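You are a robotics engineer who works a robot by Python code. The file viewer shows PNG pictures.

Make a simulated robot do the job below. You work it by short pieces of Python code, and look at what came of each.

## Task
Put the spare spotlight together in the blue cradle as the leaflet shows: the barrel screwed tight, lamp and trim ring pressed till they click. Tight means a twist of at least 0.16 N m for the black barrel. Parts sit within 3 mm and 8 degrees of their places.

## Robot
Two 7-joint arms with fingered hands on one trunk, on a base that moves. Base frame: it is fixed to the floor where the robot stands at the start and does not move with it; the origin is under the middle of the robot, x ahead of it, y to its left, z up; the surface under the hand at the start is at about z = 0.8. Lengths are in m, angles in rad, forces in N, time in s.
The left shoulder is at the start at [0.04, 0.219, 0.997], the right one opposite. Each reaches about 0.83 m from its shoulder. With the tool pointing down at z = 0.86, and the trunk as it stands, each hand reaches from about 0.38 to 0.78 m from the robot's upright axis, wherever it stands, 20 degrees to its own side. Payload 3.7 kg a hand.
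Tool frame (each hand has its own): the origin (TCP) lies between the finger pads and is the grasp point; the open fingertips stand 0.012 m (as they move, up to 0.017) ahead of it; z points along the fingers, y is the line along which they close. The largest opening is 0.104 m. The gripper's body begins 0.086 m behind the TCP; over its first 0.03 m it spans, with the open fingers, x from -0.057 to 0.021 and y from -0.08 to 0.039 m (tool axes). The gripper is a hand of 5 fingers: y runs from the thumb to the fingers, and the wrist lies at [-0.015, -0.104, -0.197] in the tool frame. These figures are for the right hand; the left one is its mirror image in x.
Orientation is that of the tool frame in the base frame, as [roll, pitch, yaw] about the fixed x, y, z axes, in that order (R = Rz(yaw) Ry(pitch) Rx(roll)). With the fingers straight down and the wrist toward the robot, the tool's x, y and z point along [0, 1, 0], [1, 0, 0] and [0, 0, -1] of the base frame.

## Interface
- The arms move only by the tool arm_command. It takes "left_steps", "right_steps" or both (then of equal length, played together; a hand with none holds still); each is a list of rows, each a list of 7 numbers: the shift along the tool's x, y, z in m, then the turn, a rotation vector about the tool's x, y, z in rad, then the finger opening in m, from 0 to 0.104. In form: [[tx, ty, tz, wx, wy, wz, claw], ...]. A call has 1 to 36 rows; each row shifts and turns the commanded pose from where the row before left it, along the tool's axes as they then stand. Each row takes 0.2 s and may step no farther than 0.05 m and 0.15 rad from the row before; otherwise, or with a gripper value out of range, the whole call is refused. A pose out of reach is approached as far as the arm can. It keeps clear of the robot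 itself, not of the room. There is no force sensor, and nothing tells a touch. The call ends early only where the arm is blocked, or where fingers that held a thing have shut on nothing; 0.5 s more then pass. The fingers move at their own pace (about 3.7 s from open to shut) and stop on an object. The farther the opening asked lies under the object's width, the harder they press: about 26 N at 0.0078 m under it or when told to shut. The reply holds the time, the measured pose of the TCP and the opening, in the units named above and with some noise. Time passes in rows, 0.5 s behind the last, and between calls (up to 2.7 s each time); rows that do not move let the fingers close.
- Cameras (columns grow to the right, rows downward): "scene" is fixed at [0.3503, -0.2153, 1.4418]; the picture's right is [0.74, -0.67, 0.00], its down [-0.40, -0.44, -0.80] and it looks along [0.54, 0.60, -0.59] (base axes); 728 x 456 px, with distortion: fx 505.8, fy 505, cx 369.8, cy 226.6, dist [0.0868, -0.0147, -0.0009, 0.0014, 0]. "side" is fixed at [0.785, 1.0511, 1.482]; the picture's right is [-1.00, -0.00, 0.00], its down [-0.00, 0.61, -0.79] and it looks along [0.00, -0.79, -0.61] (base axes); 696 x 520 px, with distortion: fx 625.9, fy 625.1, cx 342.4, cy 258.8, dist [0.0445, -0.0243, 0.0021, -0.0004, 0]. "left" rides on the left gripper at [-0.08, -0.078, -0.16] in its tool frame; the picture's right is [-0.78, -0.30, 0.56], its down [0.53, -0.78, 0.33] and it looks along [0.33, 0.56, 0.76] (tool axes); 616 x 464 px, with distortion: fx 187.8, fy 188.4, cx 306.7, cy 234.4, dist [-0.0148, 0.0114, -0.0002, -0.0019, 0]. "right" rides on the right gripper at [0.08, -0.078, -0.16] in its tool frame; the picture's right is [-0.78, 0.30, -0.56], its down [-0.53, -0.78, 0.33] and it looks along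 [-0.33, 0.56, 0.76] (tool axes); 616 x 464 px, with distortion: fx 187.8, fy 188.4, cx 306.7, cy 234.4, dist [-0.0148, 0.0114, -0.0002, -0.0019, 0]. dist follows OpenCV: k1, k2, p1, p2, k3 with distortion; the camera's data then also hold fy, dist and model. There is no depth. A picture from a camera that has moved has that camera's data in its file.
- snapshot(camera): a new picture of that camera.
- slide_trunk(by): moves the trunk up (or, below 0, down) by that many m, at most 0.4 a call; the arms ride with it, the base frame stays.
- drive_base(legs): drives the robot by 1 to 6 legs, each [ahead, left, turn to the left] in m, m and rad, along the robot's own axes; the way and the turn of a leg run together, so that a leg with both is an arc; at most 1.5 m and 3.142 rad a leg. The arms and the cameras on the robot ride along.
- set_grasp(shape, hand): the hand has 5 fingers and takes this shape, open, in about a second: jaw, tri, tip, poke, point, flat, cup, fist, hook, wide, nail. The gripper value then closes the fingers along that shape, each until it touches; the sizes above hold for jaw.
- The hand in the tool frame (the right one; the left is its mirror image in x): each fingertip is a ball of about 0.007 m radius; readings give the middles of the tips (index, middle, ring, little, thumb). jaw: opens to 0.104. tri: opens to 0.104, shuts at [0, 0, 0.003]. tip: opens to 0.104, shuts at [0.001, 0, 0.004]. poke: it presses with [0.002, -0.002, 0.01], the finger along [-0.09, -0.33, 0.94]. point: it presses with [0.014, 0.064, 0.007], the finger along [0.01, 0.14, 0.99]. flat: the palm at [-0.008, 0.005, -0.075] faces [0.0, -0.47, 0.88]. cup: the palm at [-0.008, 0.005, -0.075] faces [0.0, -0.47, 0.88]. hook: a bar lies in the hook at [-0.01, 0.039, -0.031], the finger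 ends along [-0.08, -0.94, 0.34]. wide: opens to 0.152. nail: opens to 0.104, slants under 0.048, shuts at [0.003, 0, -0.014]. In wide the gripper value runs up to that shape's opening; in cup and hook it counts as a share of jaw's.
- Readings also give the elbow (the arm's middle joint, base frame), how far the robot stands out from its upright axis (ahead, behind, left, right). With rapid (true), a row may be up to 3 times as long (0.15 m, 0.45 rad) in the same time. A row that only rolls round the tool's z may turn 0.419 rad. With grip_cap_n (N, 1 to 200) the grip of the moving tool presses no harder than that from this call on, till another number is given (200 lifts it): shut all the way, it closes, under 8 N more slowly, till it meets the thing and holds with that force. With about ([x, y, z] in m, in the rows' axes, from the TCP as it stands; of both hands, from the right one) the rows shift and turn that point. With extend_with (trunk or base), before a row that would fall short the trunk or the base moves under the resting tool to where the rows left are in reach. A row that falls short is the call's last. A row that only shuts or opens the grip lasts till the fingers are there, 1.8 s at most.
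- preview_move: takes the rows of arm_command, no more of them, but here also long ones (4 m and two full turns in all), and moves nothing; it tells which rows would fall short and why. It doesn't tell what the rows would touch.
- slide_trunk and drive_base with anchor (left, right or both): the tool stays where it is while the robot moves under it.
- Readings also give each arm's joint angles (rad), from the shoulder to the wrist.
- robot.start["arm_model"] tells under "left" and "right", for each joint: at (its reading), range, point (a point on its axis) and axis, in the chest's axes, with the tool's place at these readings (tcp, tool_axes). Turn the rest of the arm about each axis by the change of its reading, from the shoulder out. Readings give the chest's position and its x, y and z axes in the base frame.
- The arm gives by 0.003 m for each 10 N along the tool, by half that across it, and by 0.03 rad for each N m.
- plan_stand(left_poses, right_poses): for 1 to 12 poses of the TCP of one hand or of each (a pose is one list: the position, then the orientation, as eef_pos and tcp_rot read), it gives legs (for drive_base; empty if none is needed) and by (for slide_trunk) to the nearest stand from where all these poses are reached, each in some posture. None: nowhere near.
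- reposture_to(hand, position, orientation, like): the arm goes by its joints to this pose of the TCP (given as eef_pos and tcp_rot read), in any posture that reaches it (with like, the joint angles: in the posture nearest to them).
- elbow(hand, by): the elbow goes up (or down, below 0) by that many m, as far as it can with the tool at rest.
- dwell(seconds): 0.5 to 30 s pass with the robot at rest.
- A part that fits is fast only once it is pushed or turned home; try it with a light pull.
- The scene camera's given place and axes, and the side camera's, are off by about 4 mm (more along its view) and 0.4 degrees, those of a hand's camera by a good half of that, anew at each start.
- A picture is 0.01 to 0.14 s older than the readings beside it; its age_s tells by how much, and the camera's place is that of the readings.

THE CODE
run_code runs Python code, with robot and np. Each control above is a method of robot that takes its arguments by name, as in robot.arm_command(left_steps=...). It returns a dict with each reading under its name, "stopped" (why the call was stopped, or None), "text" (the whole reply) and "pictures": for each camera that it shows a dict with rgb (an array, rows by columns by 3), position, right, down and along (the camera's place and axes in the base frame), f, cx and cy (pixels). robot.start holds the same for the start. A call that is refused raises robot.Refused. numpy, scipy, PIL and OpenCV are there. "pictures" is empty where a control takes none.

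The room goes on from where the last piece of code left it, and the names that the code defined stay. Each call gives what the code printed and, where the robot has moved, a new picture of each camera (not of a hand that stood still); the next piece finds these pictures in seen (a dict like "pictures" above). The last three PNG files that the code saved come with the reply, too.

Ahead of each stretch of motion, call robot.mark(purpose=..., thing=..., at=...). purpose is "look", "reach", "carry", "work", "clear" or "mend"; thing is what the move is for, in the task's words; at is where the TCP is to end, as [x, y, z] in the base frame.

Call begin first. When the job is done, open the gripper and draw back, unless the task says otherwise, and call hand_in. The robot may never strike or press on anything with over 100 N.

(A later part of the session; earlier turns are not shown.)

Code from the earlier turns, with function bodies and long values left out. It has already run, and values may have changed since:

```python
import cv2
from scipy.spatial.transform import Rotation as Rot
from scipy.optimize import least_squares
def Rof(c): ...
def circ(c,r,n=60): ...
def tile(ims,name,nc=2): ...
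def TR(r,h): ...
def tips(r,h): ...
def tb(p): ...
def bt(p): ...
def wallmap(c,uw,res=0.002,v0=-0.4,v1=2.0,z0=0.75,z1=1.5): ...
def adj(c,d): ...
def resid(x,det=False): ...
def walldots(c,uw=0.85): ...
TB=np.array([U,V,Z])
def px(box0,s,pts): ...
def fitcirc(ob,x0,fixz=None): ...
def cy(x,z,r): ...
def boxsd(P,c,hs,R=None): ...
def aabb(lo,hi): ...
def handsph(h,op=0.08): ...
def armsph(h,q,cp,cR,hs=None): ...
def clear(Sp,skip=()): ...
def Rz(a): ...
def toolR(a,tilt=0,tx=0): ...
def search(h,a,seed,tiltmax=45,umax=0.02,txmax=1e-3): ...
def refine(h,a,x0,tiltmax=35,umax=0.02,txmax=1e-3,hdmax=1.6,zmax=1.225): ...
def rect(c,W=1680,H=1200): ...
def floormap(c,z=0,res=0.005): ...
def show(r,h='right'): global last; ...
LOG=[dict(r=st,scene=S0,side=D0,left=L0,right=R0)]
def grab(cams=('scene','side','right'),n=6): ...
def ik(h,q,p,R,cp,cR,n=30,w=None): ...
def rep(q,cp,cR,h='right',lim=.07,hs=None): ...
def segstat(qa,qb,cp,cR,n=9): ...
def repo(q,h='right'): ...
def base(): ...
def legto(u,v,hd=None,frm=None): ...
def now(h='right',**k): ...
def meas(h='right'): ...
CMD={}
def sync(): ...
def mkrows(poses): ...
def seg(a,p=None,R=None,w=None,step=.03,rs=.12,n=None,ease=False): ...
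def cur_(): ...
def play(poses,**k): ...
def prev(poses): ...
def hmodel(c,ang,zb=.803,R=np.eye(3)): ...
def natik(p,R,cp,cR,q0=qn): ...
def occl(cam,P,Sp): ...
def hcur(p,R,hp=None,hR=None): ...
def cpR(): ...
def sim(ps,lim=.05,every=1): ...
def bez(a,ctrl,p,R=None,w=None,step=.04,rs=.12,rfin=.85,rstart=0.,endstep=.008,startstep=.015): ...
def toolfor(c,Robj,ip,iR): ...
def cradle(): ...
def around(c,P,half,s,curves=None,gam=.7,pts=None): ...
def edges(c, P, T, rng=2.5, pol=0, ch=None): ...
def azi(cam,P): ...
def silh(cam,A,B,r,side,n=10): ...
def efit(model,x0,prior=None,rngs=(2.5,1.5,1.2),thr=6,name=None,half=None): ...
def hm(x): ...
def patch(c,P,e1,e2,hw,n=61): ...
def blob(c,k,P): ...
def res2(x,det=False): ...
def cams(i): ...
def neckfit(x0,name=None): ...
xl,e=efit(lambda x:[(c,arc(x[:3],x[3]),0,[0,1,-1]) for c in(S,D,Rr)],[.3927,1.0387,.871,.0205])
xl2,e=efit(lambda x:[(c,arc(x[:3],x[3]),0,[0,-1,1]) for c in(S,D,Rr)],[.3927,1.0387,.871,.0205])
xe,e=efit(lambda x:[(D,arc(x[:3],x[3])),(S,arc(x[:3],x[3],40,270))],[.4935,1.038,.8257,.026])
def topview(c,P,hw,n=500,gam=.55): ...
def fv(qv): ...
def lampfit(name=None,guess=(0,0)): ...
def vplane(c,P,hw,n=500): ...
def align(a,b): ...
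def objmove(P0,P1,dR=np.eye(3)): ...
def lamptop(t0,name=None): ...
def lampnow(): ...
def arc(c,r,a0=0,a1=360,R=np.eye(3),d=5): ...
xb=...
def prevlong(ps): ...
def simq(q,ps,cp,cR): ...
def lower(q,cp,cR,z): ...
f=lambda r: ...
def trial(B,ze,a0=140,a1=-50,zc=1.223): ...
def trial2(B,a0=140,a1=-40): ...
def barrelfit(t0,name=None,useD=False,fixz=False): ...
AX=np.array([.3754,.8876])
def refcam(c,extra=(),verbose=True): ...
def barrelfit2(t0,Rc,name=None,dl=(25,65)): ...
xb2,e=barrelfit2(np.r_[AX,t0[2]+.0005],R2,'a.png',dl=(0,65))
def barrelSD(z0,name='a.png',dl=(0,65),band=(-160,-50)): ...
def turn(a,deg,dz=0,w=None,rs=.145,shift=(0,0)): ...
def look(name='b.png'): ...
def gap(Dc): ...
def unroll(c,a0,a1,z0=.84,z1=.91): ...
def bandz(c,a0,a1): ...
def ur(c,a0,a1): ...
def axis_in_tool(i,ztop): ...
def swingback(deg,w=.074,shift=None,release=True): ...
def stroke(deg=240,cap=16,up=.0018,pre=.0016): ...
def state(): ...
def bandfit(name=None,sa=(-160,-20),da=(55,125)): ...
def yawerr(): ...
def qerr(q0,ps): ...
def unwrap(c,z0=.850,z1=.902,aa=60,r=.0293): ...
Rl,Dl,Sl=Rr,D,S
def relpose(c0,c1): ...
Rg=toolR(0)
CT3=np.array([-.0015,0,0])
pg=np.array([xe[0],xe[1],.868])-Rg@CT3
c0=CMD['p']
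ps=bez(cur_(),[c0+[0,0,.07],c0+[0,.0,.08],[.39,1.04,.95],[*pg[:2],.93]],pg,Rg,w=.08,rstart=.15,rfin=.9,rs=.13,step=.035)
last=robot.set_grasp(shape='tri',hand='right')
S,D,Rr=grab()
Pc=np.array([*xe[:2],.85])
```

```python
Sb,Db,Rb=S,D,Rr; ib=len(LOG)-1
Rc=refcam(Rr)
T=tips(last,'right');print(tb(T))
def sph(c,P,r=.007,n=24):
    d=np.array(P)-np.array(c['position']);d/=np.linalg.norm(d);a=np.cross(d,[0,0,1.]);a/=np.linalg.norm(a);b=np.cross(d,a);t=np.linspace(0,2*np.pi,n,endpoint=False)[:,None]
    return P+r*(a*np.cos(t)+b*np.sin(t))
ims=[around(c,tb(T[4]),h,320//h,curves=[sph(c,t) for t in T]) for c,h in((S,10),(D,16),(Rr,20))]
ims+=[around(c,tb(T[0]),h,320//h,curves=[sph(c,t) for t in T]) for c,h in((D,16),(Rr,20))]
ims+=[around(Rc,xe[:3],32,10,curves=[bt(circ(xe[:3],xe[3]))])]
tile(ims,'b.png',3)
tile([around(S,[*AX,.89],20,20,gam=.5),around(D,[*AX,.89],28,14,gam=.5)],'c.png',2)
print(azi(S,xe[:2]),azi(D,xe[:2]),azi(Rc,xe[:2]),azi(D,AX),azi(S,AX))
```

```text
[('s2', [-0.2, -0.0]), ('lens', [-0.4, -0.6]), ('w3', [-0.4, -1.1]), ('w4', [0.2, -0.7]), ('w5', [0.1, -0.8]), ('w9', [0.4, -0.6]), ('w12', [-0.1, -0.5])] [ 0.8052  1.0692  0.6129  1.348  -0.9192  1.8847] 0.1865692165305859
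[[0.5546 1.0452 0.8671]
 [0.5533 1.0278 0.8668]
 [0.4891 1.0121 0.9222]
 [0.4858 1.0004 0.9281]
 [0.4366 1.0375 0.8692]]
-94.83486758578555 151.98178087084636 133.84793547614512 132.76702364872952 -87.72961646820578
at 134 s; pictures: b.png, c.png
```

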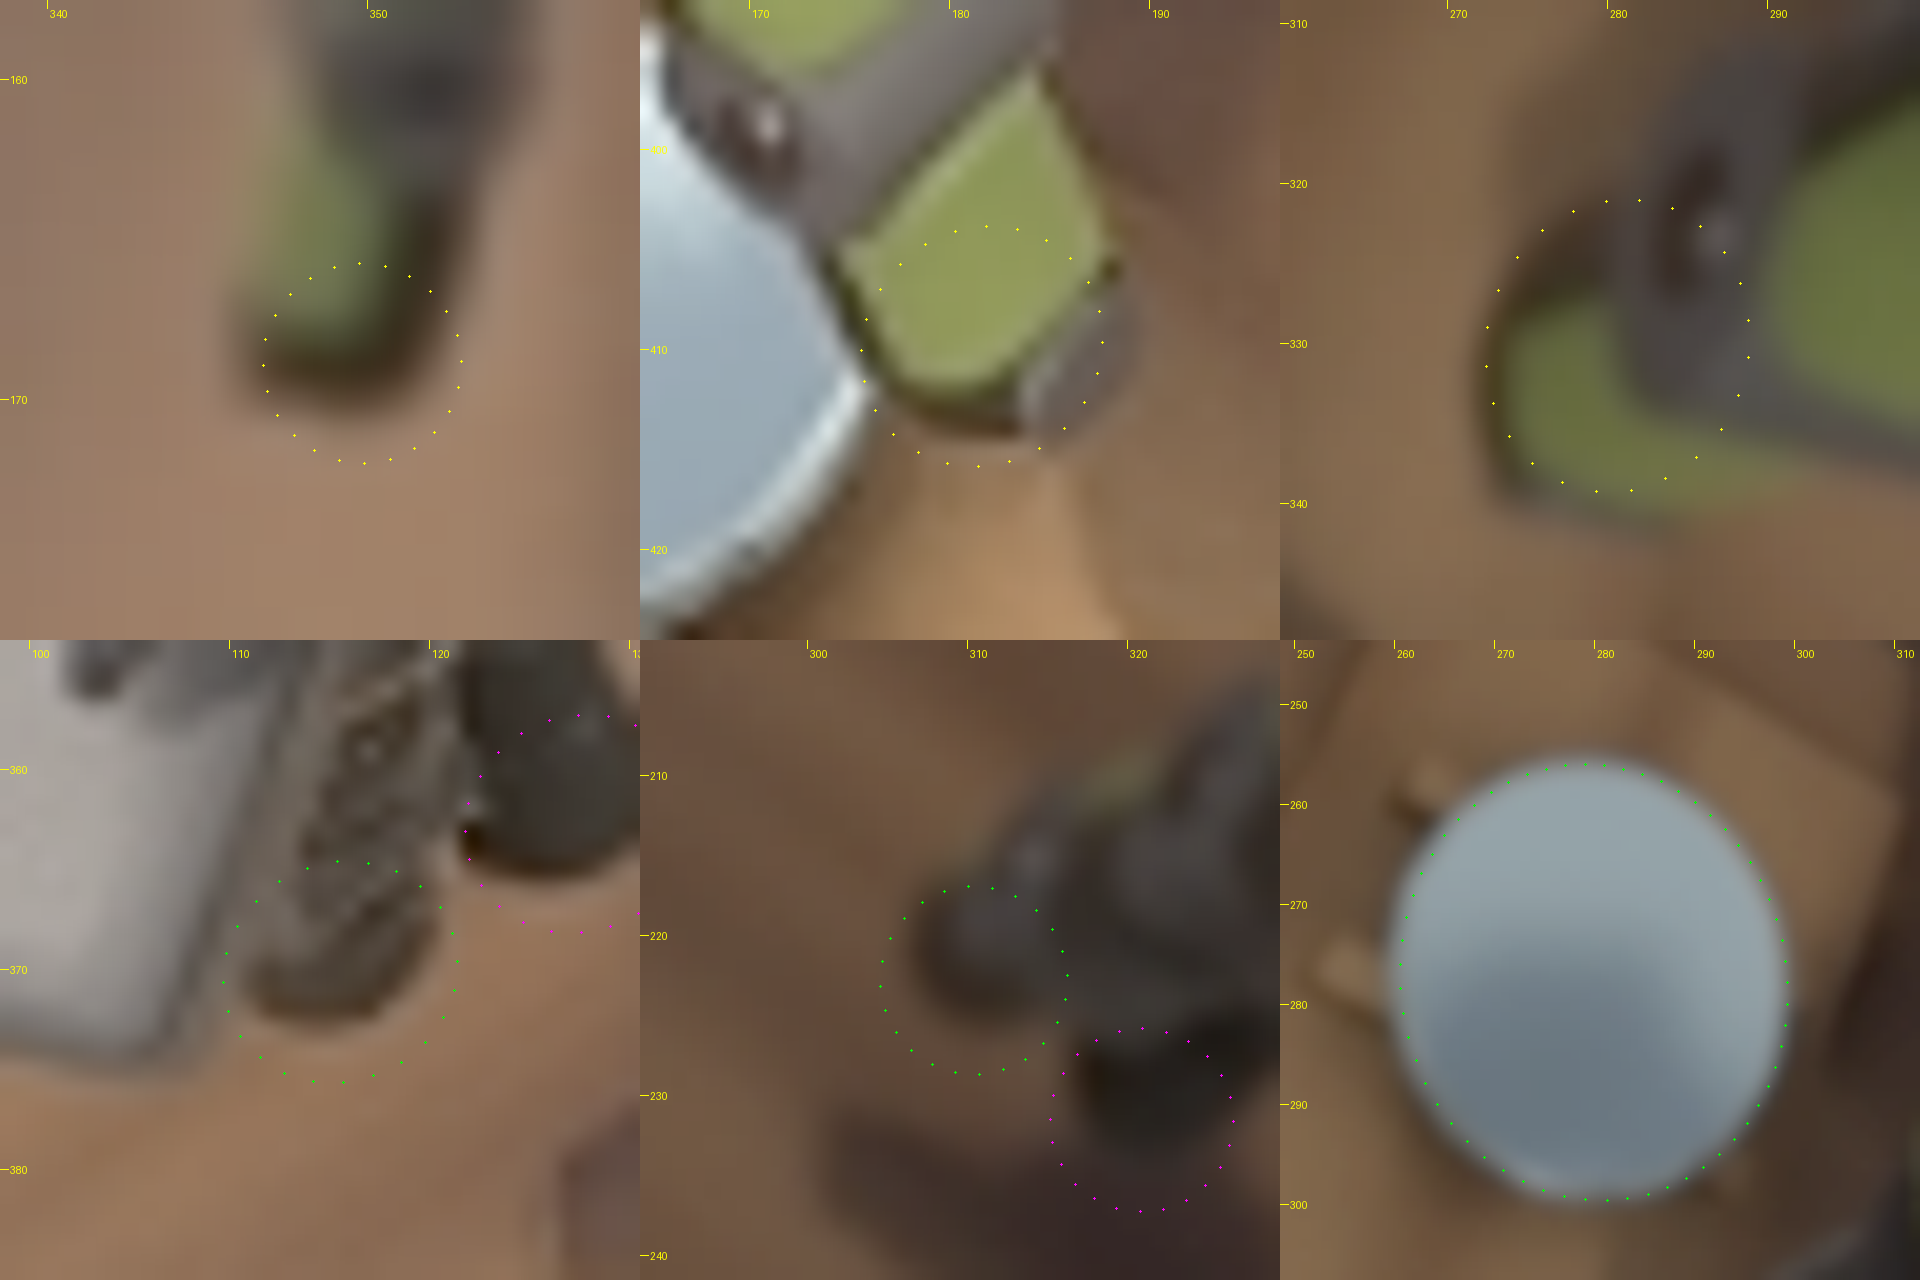

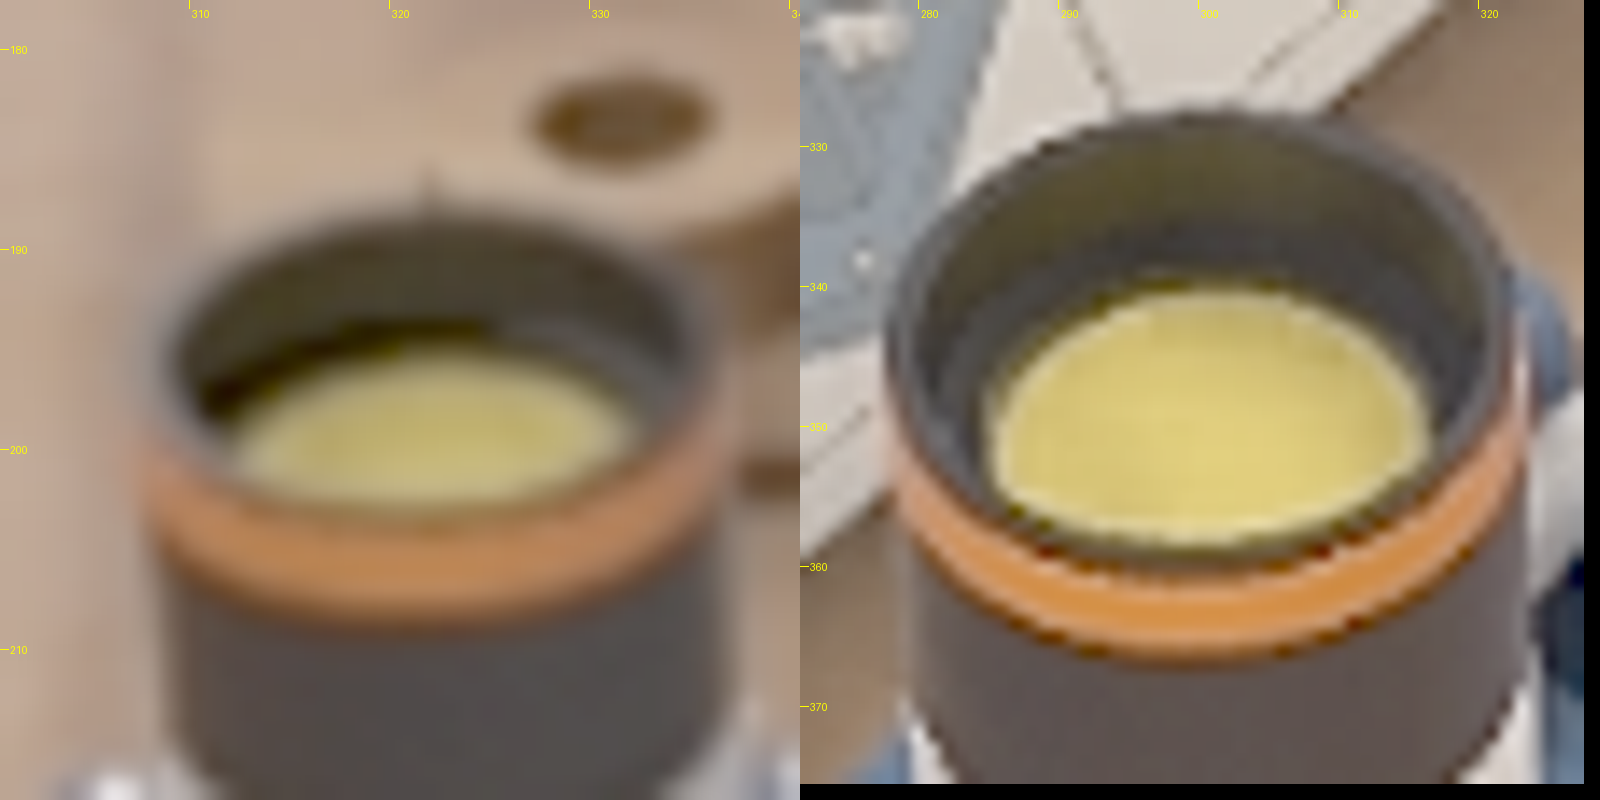

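```python
Sx,Dx,_=cams(49); R45=refcam(cams(45)[2])
ch=[-1,0,1]
def lensmodel(x):
    top=x[:3];bot=x[:3]-[0,0,x[4]];r=x[3];M=[]
    for c in(Dx,Rc):
        a=azi(c,x[:2]);M+=[(c,arc(top,r,a+90,a+270),0,[0,.5,.5]),(c,arc(bot,r,a-85,a-15),0,[0,.5,.5])]
    M+=[(Sx,arc(top,.0+r,70,270),0,[0,.5,.5])]
    M+=[(R45,arc(top,r,0,360),0,[0,.5,.5])]
    return M
xl,e=efit(lensmodel,[*xe[:3],.0253,.003],name='b.png');print(xl.round(5),e)
xl2,e=efit(lambda x:lensmodel(x)[:-1],[*xe[:3],.0253,.003]);print(xl2.round(5),e)
aD=azi(Db,AX);aS=azi(Sb,AX)
def barmodel(x,S=Sb,D=Db):
    c=x[:3];M=[(D,arc(c,x[3],aD+100,aD+260)),(S,arc(c,x[3],aS+100,aS+260))]
    for cam in(D,S):
        for sd in(1,-1): M.append((cam,silh(cam,c-[0,0,.014],c-[0,0,.038],x[3],sd)))
    M+=[(D,arc(c,x[4],aD-45,aD+45,d=3)),(D,arc(c-[0,0,x[5]],x[3],aD-70,aD+70)),(S,arc(c-[0,0,x[5]],x[3],aS-70,aS+70))]
    return M
xb,e=efit(barmodel,[.3758,.8868,.8986,.0293,.0265,.0418],name='c.png');print(xb.round(5),e)
```

```text
[('s3', [0.6, 0.7]), ('lens', [0.7, 0.6])] [-0.3716 -0.2837  0.1372  1.6736 -1.595  -0.0753] 0.03104799504563971
Traceback (most recent call last):
  File "code92", line 10, in <module>
    xl,e=efit(lensmodel,[*xe[:3],.0253,.003],name='b.png');print(xl.round(5),e)
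         ~~~~^^^^^^^^^^^^^^^^^^^^^^^^^^^^^^^^^^^^^^^^^^^^^
  File "code38", line 34, in efit
    pts=np.concatenate([E[i][0][E[i][2]>thr] for i in idx]);mid=(pts.max(0)+pts.min(0))/2;hf=int(np.ptp(pts,axis=0).max()/2+10)
                                                                 ~~~~~~~^^^
ValueError: zero-size array to reduction operation maximum which has no identity
at 134 s; pictures: none, as the robot has not moved
```

```python
print(len(LOG),ib)
for m in lensmodel(np.array([*xe[:3],.0253,.003])):
    e,n,s=edges(m[0],*m[1],2.5,*m[2:]);print(np.round(s[::4],0))
```

```text
51 50
[15.  6. 27. 10.  1.  7.  7. 10.  6.]
[10. 14.  0.  5.]
[ 0. -0. -0. -0. -0. -0. -0. -0. -0.]
[ 0. -0. -0.  0.]
[ 0. -0.  1.  0.  0.  0. -0.  0. -0.  1.]
[-0. -0. -0.  0. -0. -0. -0. -0. -0.  0. -0. -0. -0. -0.  0. -0. -0. -0.]
at 134 s; pictures: none, as the robot has not moved
```

```python
def lensmodel(x):
    top=x[:3];bot=x[:3]-[0,0,x[4]];r=x[3];M=[];ch=[0,-.5,-.5]
    for c in(Dx,Rc):
        a=azi(c,x[:2]);M+=[(c,arc(top,r,a+90,a+270),0,ch),(c,arc(bot,r,a-85,a-15),0,ch)]
    M+=[(Sx,arc(top,.0+r,70,270),0,ch)]
    M+=[(R45,arc(top,r,0,360),0,ch)]
    return M
xl,e=efit(lensmodel,[*xe[:3],.0253,.003],name='b.png');print(xl.round(5),e)
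xl2,e=efit(lambda x:lensmodel(x)[:-1],[*xe[:3],.0253,.003]);print(xl2.round(5),e)
aD=azi(Db,AX);aS=azi(Sb,AX)
def barmodel(x,S=Sb,D=Db):
    c=x[:3];M=[(D,arc(c,x[3],aD+100,aD+260)),(S,arc(c,x[3],aS+100,aS+260))]
    for cam in(D,S):
        for sd in(1,-1): M.append((cam,silh(cam,c-[0,0,.014],c-[0,0,.038],x[3],sd)))
    M+=[(D,arc(c,x[4],aD-45,aD+45,d=3)),(D,arc(c-[0,0,x[5]],x[3],aD-70,aD+70)),(S,arc(c-[0,0,x[5]],x[3],aS-70,aS+70))]
    return M
xb,e=efit(barmodel,[.3758,.8868,.8986,.0293,.0265,.0418],name='c.png');print(xb.round(5),e)
```

```text
[ 0.4937  1.0381  0.8262  0.0257 -0.0005] 0.10642784995063059
[ 0.4938  1.038   0.8262  0.0256 -0.0001] 0.10449328689736995
[0.3759 0.8873 0.8984 0.0292 0.0262 0.0418] 0.12061997872355538
at 134 s; pictures: b.png, c.png
```

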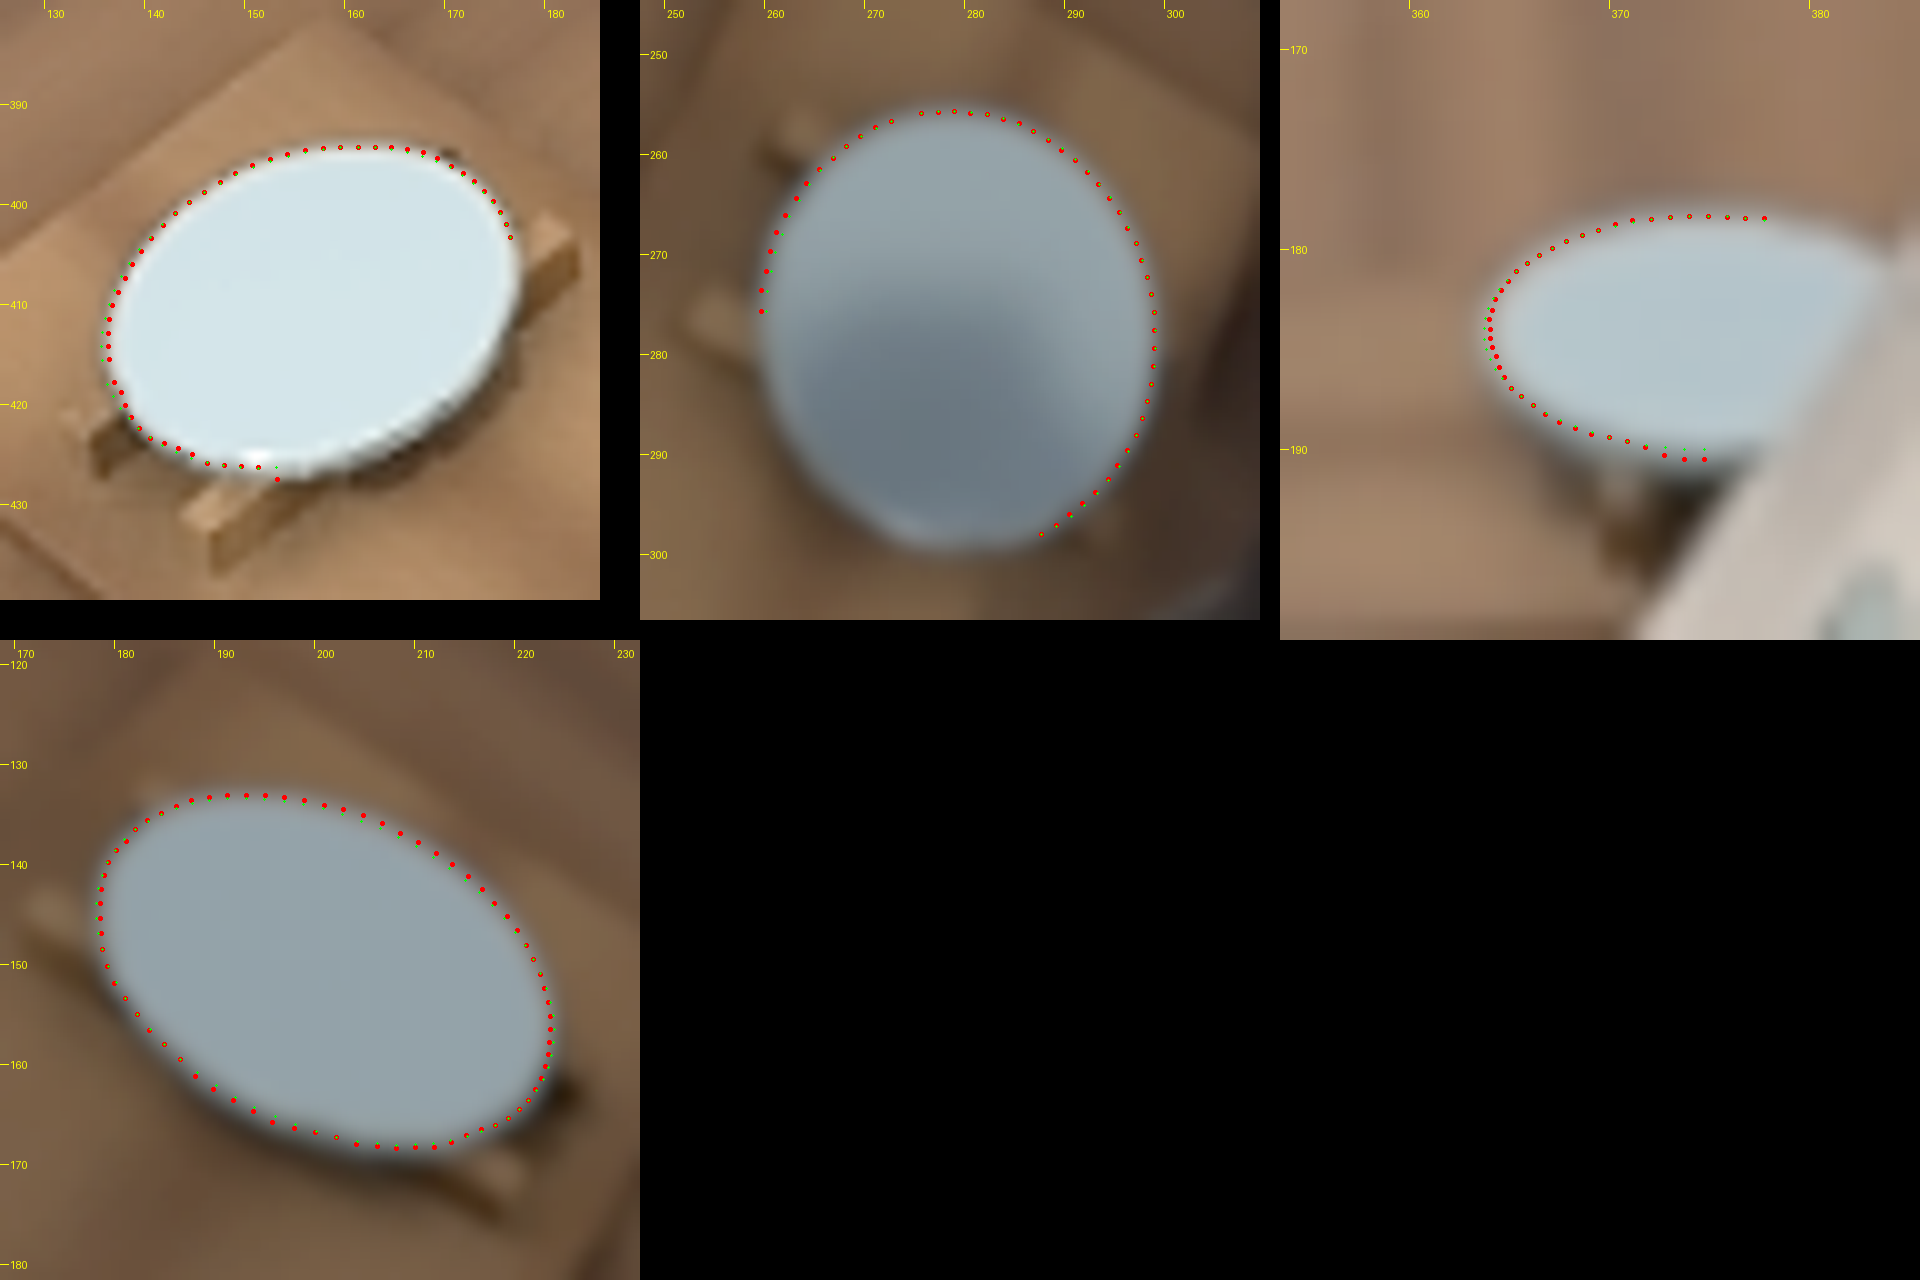

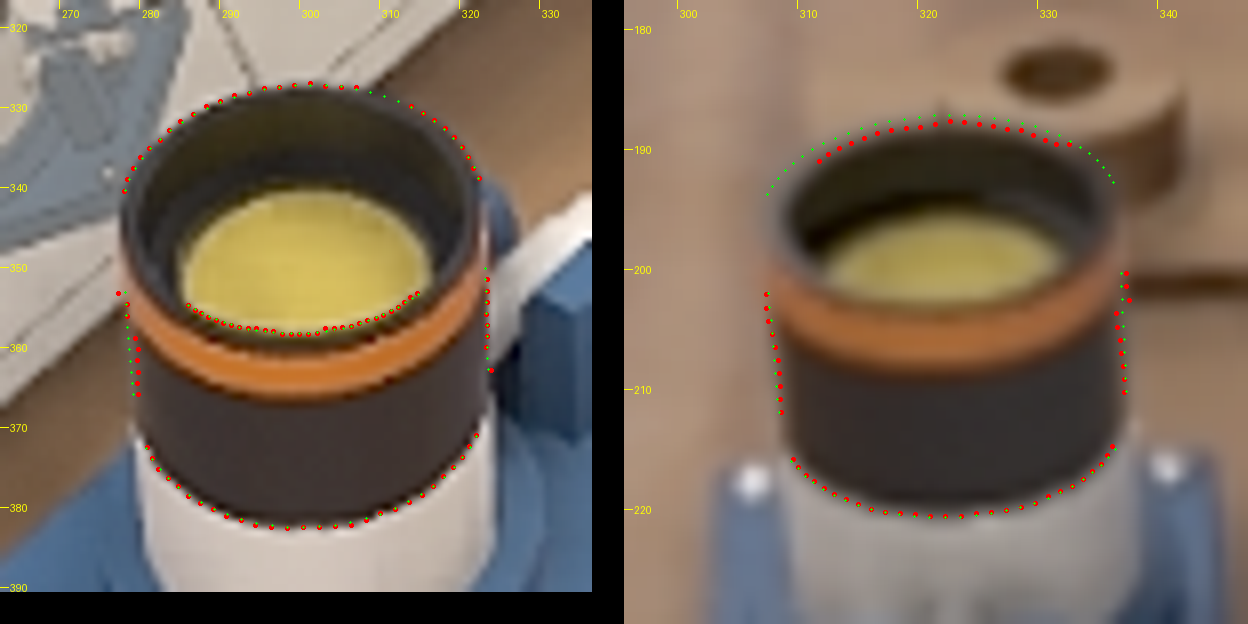

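```python
def truepose(c,c2,r=None):
    r=last if r is None else r
    M0=np.c_[c['right'],c['down'],c['along']];M1=np.c_[c2['right'],c2['down'],c2['along']]
    p,R=TR(r,'right');dR=M1@np.linalg.inv(M0)
    return tb(np.array(c2['position'])+dR@(p-np.array(c['position']))),TB@dR@R
pt,Rt=truepose(Rr,Rc);print(pt,meas()[0],CMD['p'],np.degrees(Rot.from_matrix(Rt@CMD['R'].T).as_rotvec()))
LT=np.array([-.0006,0,-.0003])
dl=xl2[:3]-(pt+Rt@LT);print(dl)
pgr=CMD['p']+dl
a=cur_();ps=[(a[0]+dl*np.array([min(1,1.6*t),min(1,1.6*t),t]),a[1],.058) for t in(.2,.45,.7,.87,.96,1)]
last=play(ps)
print(np.array(last['right_fingertips'])*1000)
S,D,Rr=grab();Rc=refcam(Rr);T=tips(last,'right')
Pc=xl2[:3]
tile([around(S,Pc,24,13,gam=.6),around(D,Pc,45,7,gam=.6),around(Rr,Pc,53,6,gam=.6,curves=[bt(circ(Pc,xl2[3]))])],'b.png',3)
pt,Rt=truepose(Rr,Rc);print((Rt.T@(Pc-pt)*1000).round(1))
```

```text
[0.495  1.0366 0.8702] [0.4951 1.0377 0.8706] [0.4936 1.0391 0.868 ] [ 0.2383  0.0221 -0.4244]
[-0.0012  0.002  -0.0443]
stopped None t 138.2 | tcp [0.4945 1.04   0.8264] a -0.4 z [ 0.0004  0.002  -1.    ] w 0.0579
 q [1.344, 0.372, -1.902, 0.796, 0.981, -0.976, 1.541] elbow [0.262  0.7868 1.1486] base [-0.1953  0.8018] 41.8 chest [-0.1946  0.8048  1.2223]
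 meas-cmd mm [ 2.1 -1.1  2.7] deg [ 0.11 -0.02 -0.4 ] ({'leaf': ('palm', 0.053), 'table': ('fing', 0.014)}, array([0.263, 0.788, 1.148]))
["right joints allow a turn about the tool's z of: [0.349, -0.698]"]
[[  9.2  36.    4.2]
 [ -8.3  35.8   3.4]
 [-25.1  -7.3 -55.1]
 [-35.8  -7.2 -62.3]
 [ -0.3 -37.    2.4]]
[('s2', [-1.2, 0.1]), ('lens', [-1.9, 1.1]), ('w3', [-2.0, 0.4]), ('w4', [-1.2, 0.1]), ('w5', [-1.2, 0.3]), ('w9', [-0.8, 0.1]), ('w12', [-1.1, 0.3])] [ 1.7962 -0.8287 -0.6199  0.4928 -0.653   2.1002] 0.3959564377439051
[-1.5 -1.6  1.9]
at 138 s; pictures: scene, right, side, b.png
```

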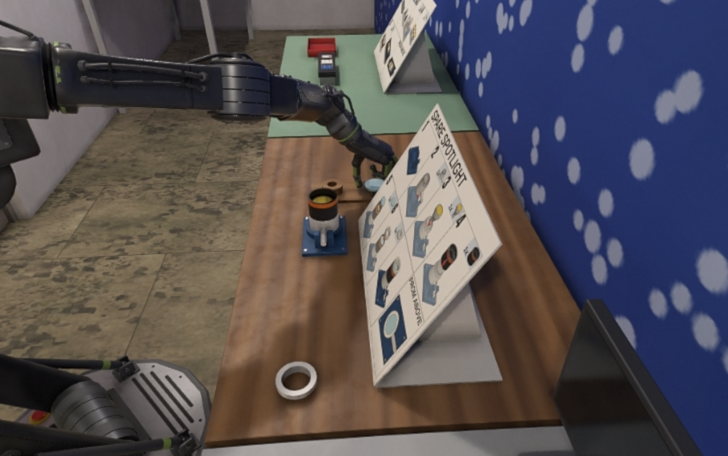

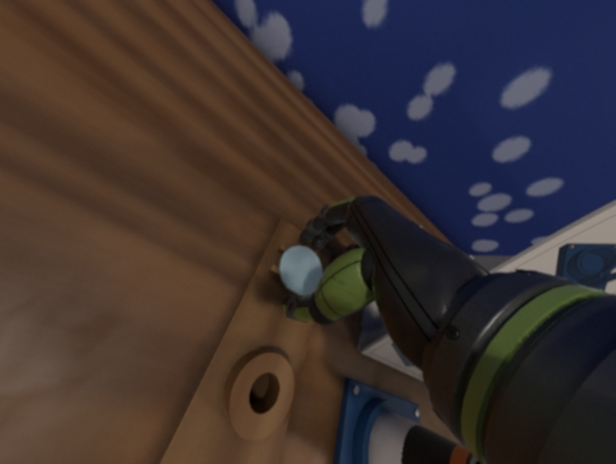

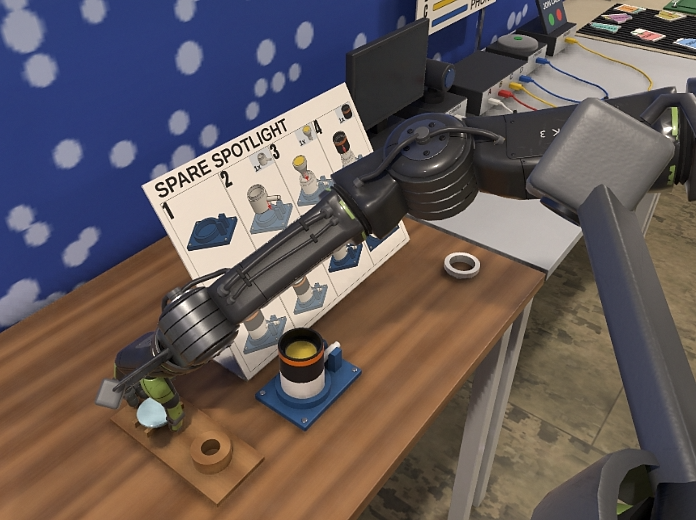

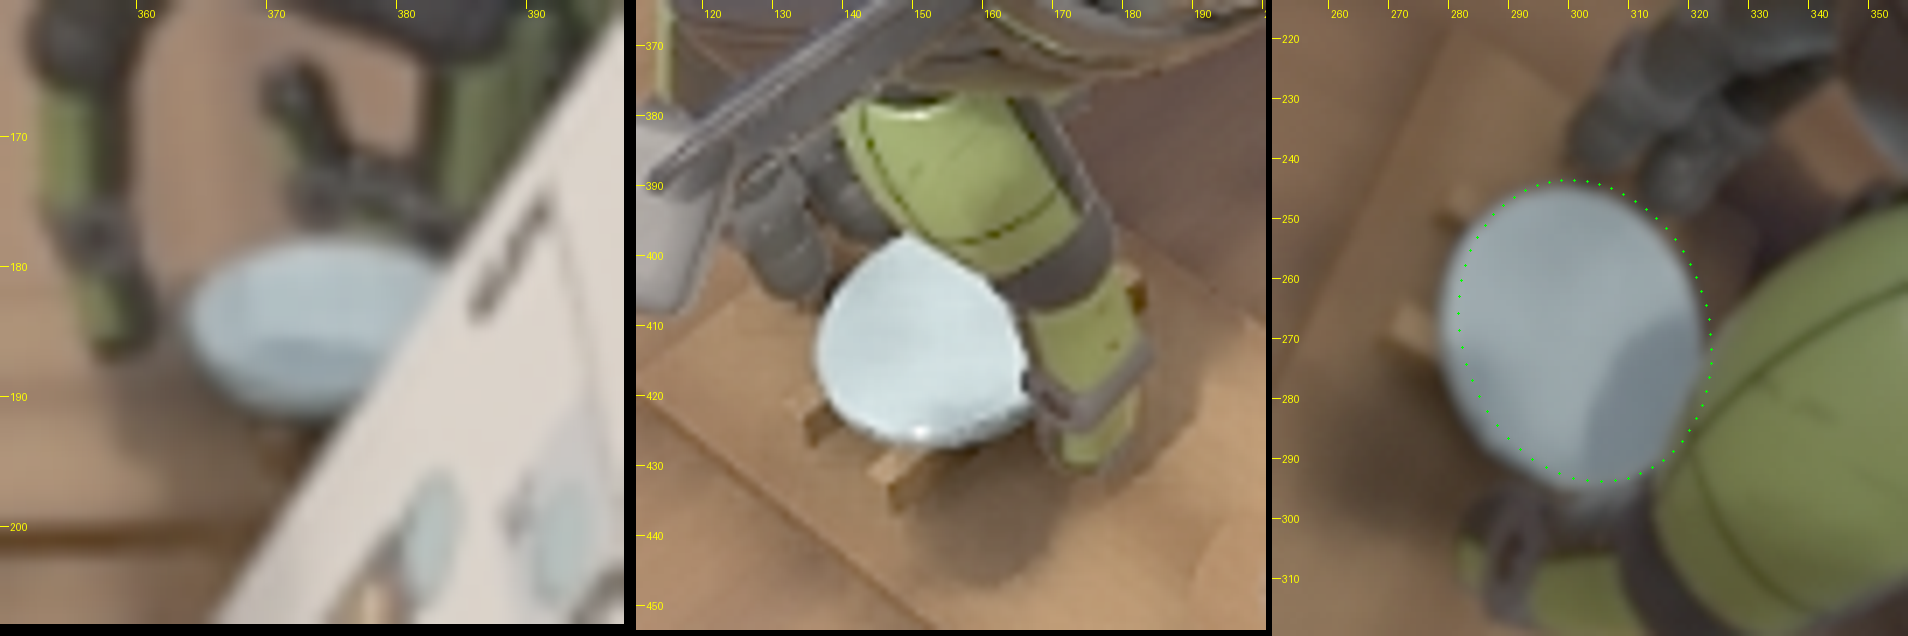

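```python
a=cur_();p1=a[0]+[-.001,-.0008,-.0013]
last=play([(p1,a[1],.036),(p1,a[1],.036),(p1,a[1],.036),(p1,a[1],.036)],grip_cap_n=7)
print(np.array(last['right_fingertips'])*1000)
S,D,Rr=grab();Rc=refcam(Rr)
tile([around(S,Pc,24,13,gam=.6),around(D,Pc,45,7,gam=.6,curves=[bt(circ(Pc,xl2[3]))]),around(Rc,Pc,53,6,gam=.6,curves=[bt(circ(Pc,xl2[3]))])],'b.png',3)
pt,Rt=truepose(Rr,Rc);print((Rt.T@(Pc-pt)*1000).round(1))
```

```text
stopped None t 139.5 | tcp [0.4935 1.0385 0.8251] a -0.4 z [-0.0016  0.002  -1.    ] w 0.0442
 q [1.342, 0.374, -1.902, 0.798, 0.979, -0.974, 1.543] elbow [0.2612 0.7873 1.148 ] base [-0.1953  0.8018] 41.8 chest [-0.1945  0.8048  1.2223]
 meas-cmd mm [ 2.1 -1.9  2.7] deg [ 0.11  0.09 -0.4 ] ({'leaf': ('palm', 0.052), 'table': ('fing', 0.012)}, array([0.264, 0.788, 1.147]))
["right joints allow a turn about the tool's z of: [0.349, -0.698]"]
[[  8.7  29.3   3.6]
 [ -8.5  30.9   3.2]
 [-24.2  -7.8 -61.2]
 [-35.8  -7.3 -67. ]
 [  0.5 -30.9   2.9]]
[('s2', [-0.1, 0.2]), ('w3', [0.3, -0.6]), ('w4', [0.6, -0.1]), ('w5', [0.6, -0.2]), ('w9', [0.6, -0.1]), ('w12', [0.1, -0.0])] [ 0.4953  0.2051  0.2577  0.3943 -1.3678  0.0889] 0.1986421289611826
[-0.2  0.2 -1.2]
at 139 s; pictures: scene, right, side, b.png
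```

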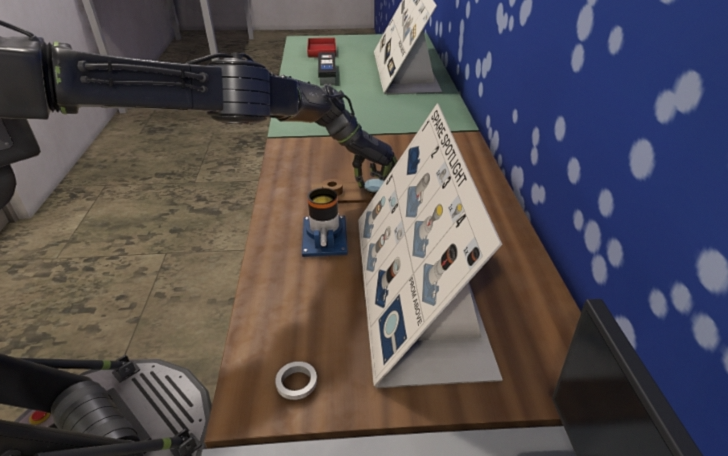

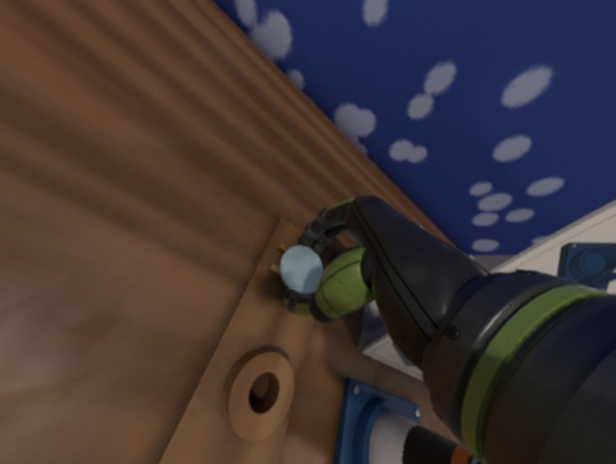

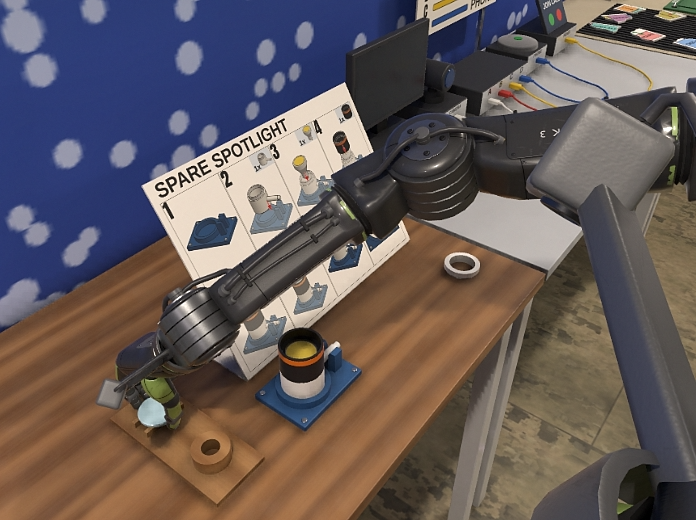

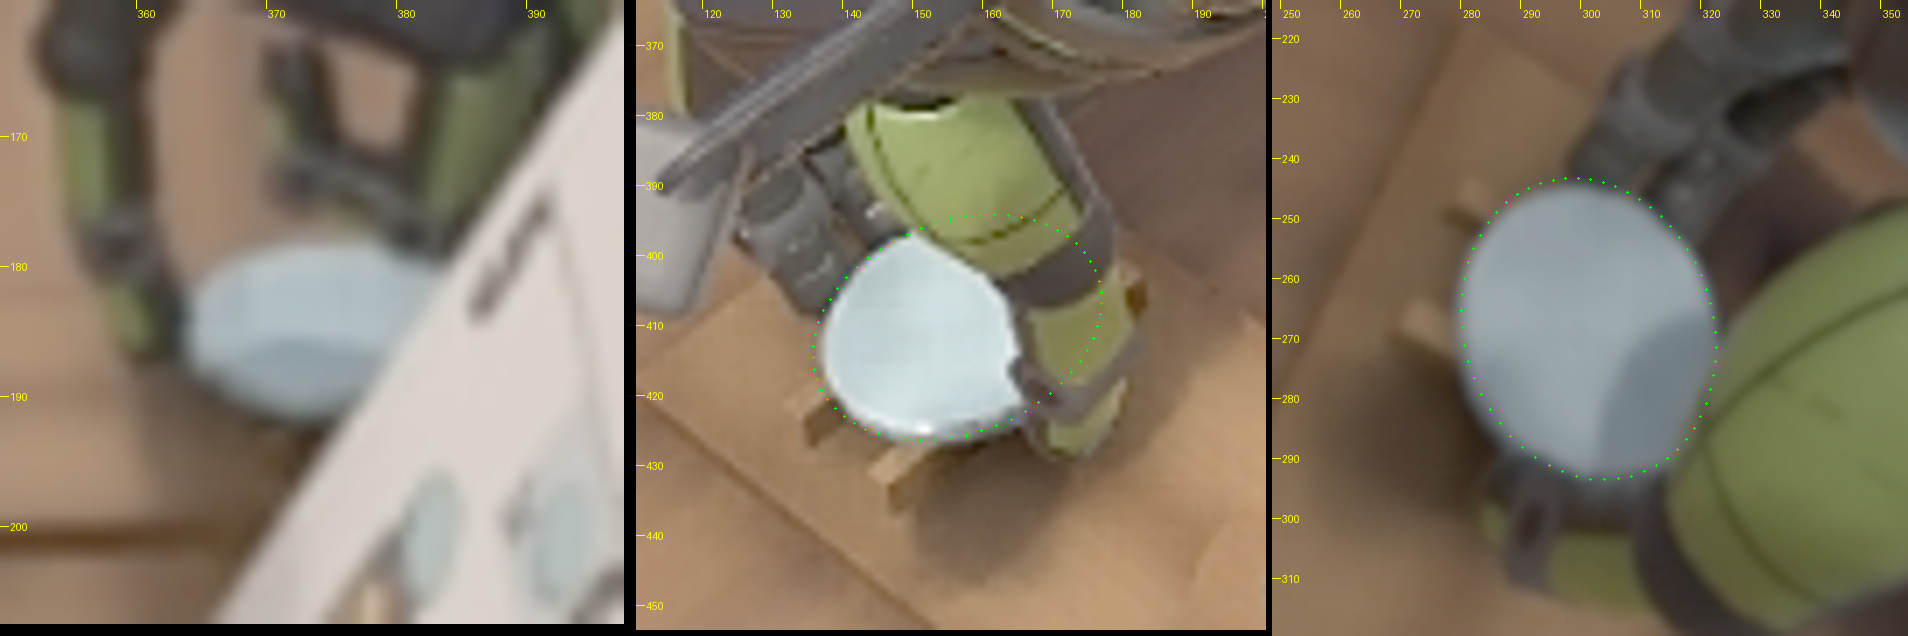

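```python
Rhold=Rr
AX=xb[:2].copy();ZT=xb[2]
Rp=toolR(30)
# free-air offset meas-cmd approx (+1.8,-1.2,+2.7) mm
ph=np.array([*AX,ZT+.020])-Rp@np.array([-.0008,0,-.0005])-[.0018,-.0012,.0027]
c0=CMD['p']
ps=bez(cur_(),[c0+[0,0,.09],[.44,1.04,.96],[.37,.97,.97],ph+[0,0,.04]],ph,Rp,rstart=.15,rfin=.85,step=.03,startstep=.006,endstep=.006)
q=sim(ps,every=2);prev(ps)
```

```text
[0.491 1.04  0.828] [ 1.35  0.37 -1.9   0.8   0.98 -0.98  1.54] 0.0 ({'table': ('fing', 0.014)}, array([0.263, 0.789, 1.149]))
[0.483 1.039 0.874] [ 1.45  0.47 -1.9   1.01  0.98 -1.04  1.53] 0.0 ({}, array([0.279, 0.764, 1.18 ]))
[0.455 1.026 0.922] [ 1.56  0.61 -1.91  1.31  0.96 -1.11  1.52] 0.0 ({}, array([0.293, 0.722, 1.213]))
[0.417 0.992 0.949] [ 1.64  0.78 -1.92  1.63  0.92 -1.15  1.52] 0.0 ({}, array([0.297, 0.668, 1.233]))
[0.387 0.943 0.953] [ 1.68  0.97 -1.95  1.88  0.86 -1.12  1.47] 0.0 ({}, array([0.292, 0.607, 1.236]))
[0.374 0.897 0.933] [ 1.66  1.14 -2.    2.    0.78 -1.01  1.37] 0.0 ({}, array([0.277, 0.556, 1.228]))
[0.374 0.889 0.915] [ 1.62  1.15 -2.02  1.99  0.73 -0.97  1.4 ] 0.0 ({}, array([0.276, 0.552, 1.222]))
every row is in reach
at 139 s; pictures: scene, side
```

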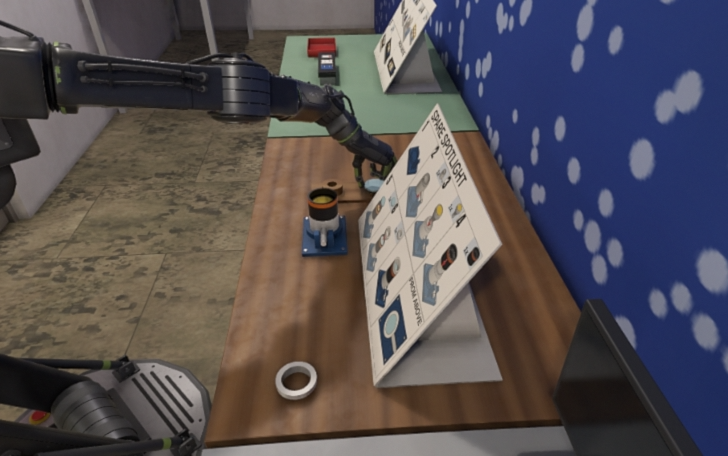

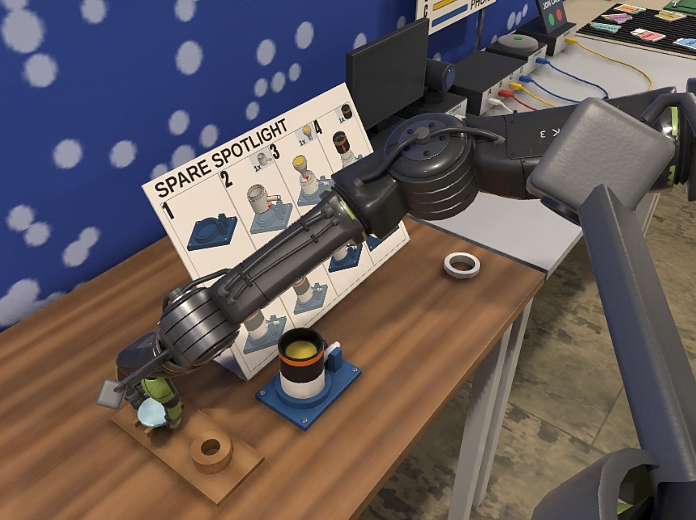

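```python
robot.mark(purpose='carry',thing='lens',at=bt([*AX,ZT+.007]).tolist())
last=play(ps)
print(np.array(last['right_fingertips'])*1000)
S,D,Rr=grab();Rc=refcam(Rr)
Pc=np.array([*AX,ZT+.01]);cv=[bt(circ([*AX,ZT+.02],.0255)),bt(circ([*AX,ZT],.0292))]
tile([around(S,Pc,24,13,gam=.6,curves=cv),around(D,Pc,35,9,gam=.6,curves=cv),around(Rc,Pc,45,7,gam=.6,curves=cv)],'b.png',3)
```

```text
stopped None t 142.6 | tcp [0.376  0.8873 0.9181] a 29.6 z [-0.0027 -0.0004 -1.    ] w 0.0439
 q [1.642, 1.159, -2.028, 2.0, 0.74, -0.983, 1.4] elbow [0.2745 0.5493 1.2224] base [-0.1953  0.8018] 41.8 chest [-0.1933  0.804   1.2222]
 meas-cmd mm [ 2.2 -1.9  2.9] deg [-0.02  0.16 -0.44] ({'leaf': ('fing', 0.06)}, array([0.277, 0.549, 1.224]))
["right joints allow a turn about the tool's z of: [2.094, -0.524]"]
[[  8.7  29.3   3.6]
 [ -8.5  30.9   3.2]
 [-25.1  -3.9 -65.7]
 [-37.4  -5.4 -69.5]
 [  0.5 -30.9   2.9]]
[('s2', [-0.8, -1.3])] [ 0.4619  0.7332  0.0501 -3.7987  2.3321 -0.7286] 0.05900282412281399
at 143 s; pictures: scene, right, side, b.png
```

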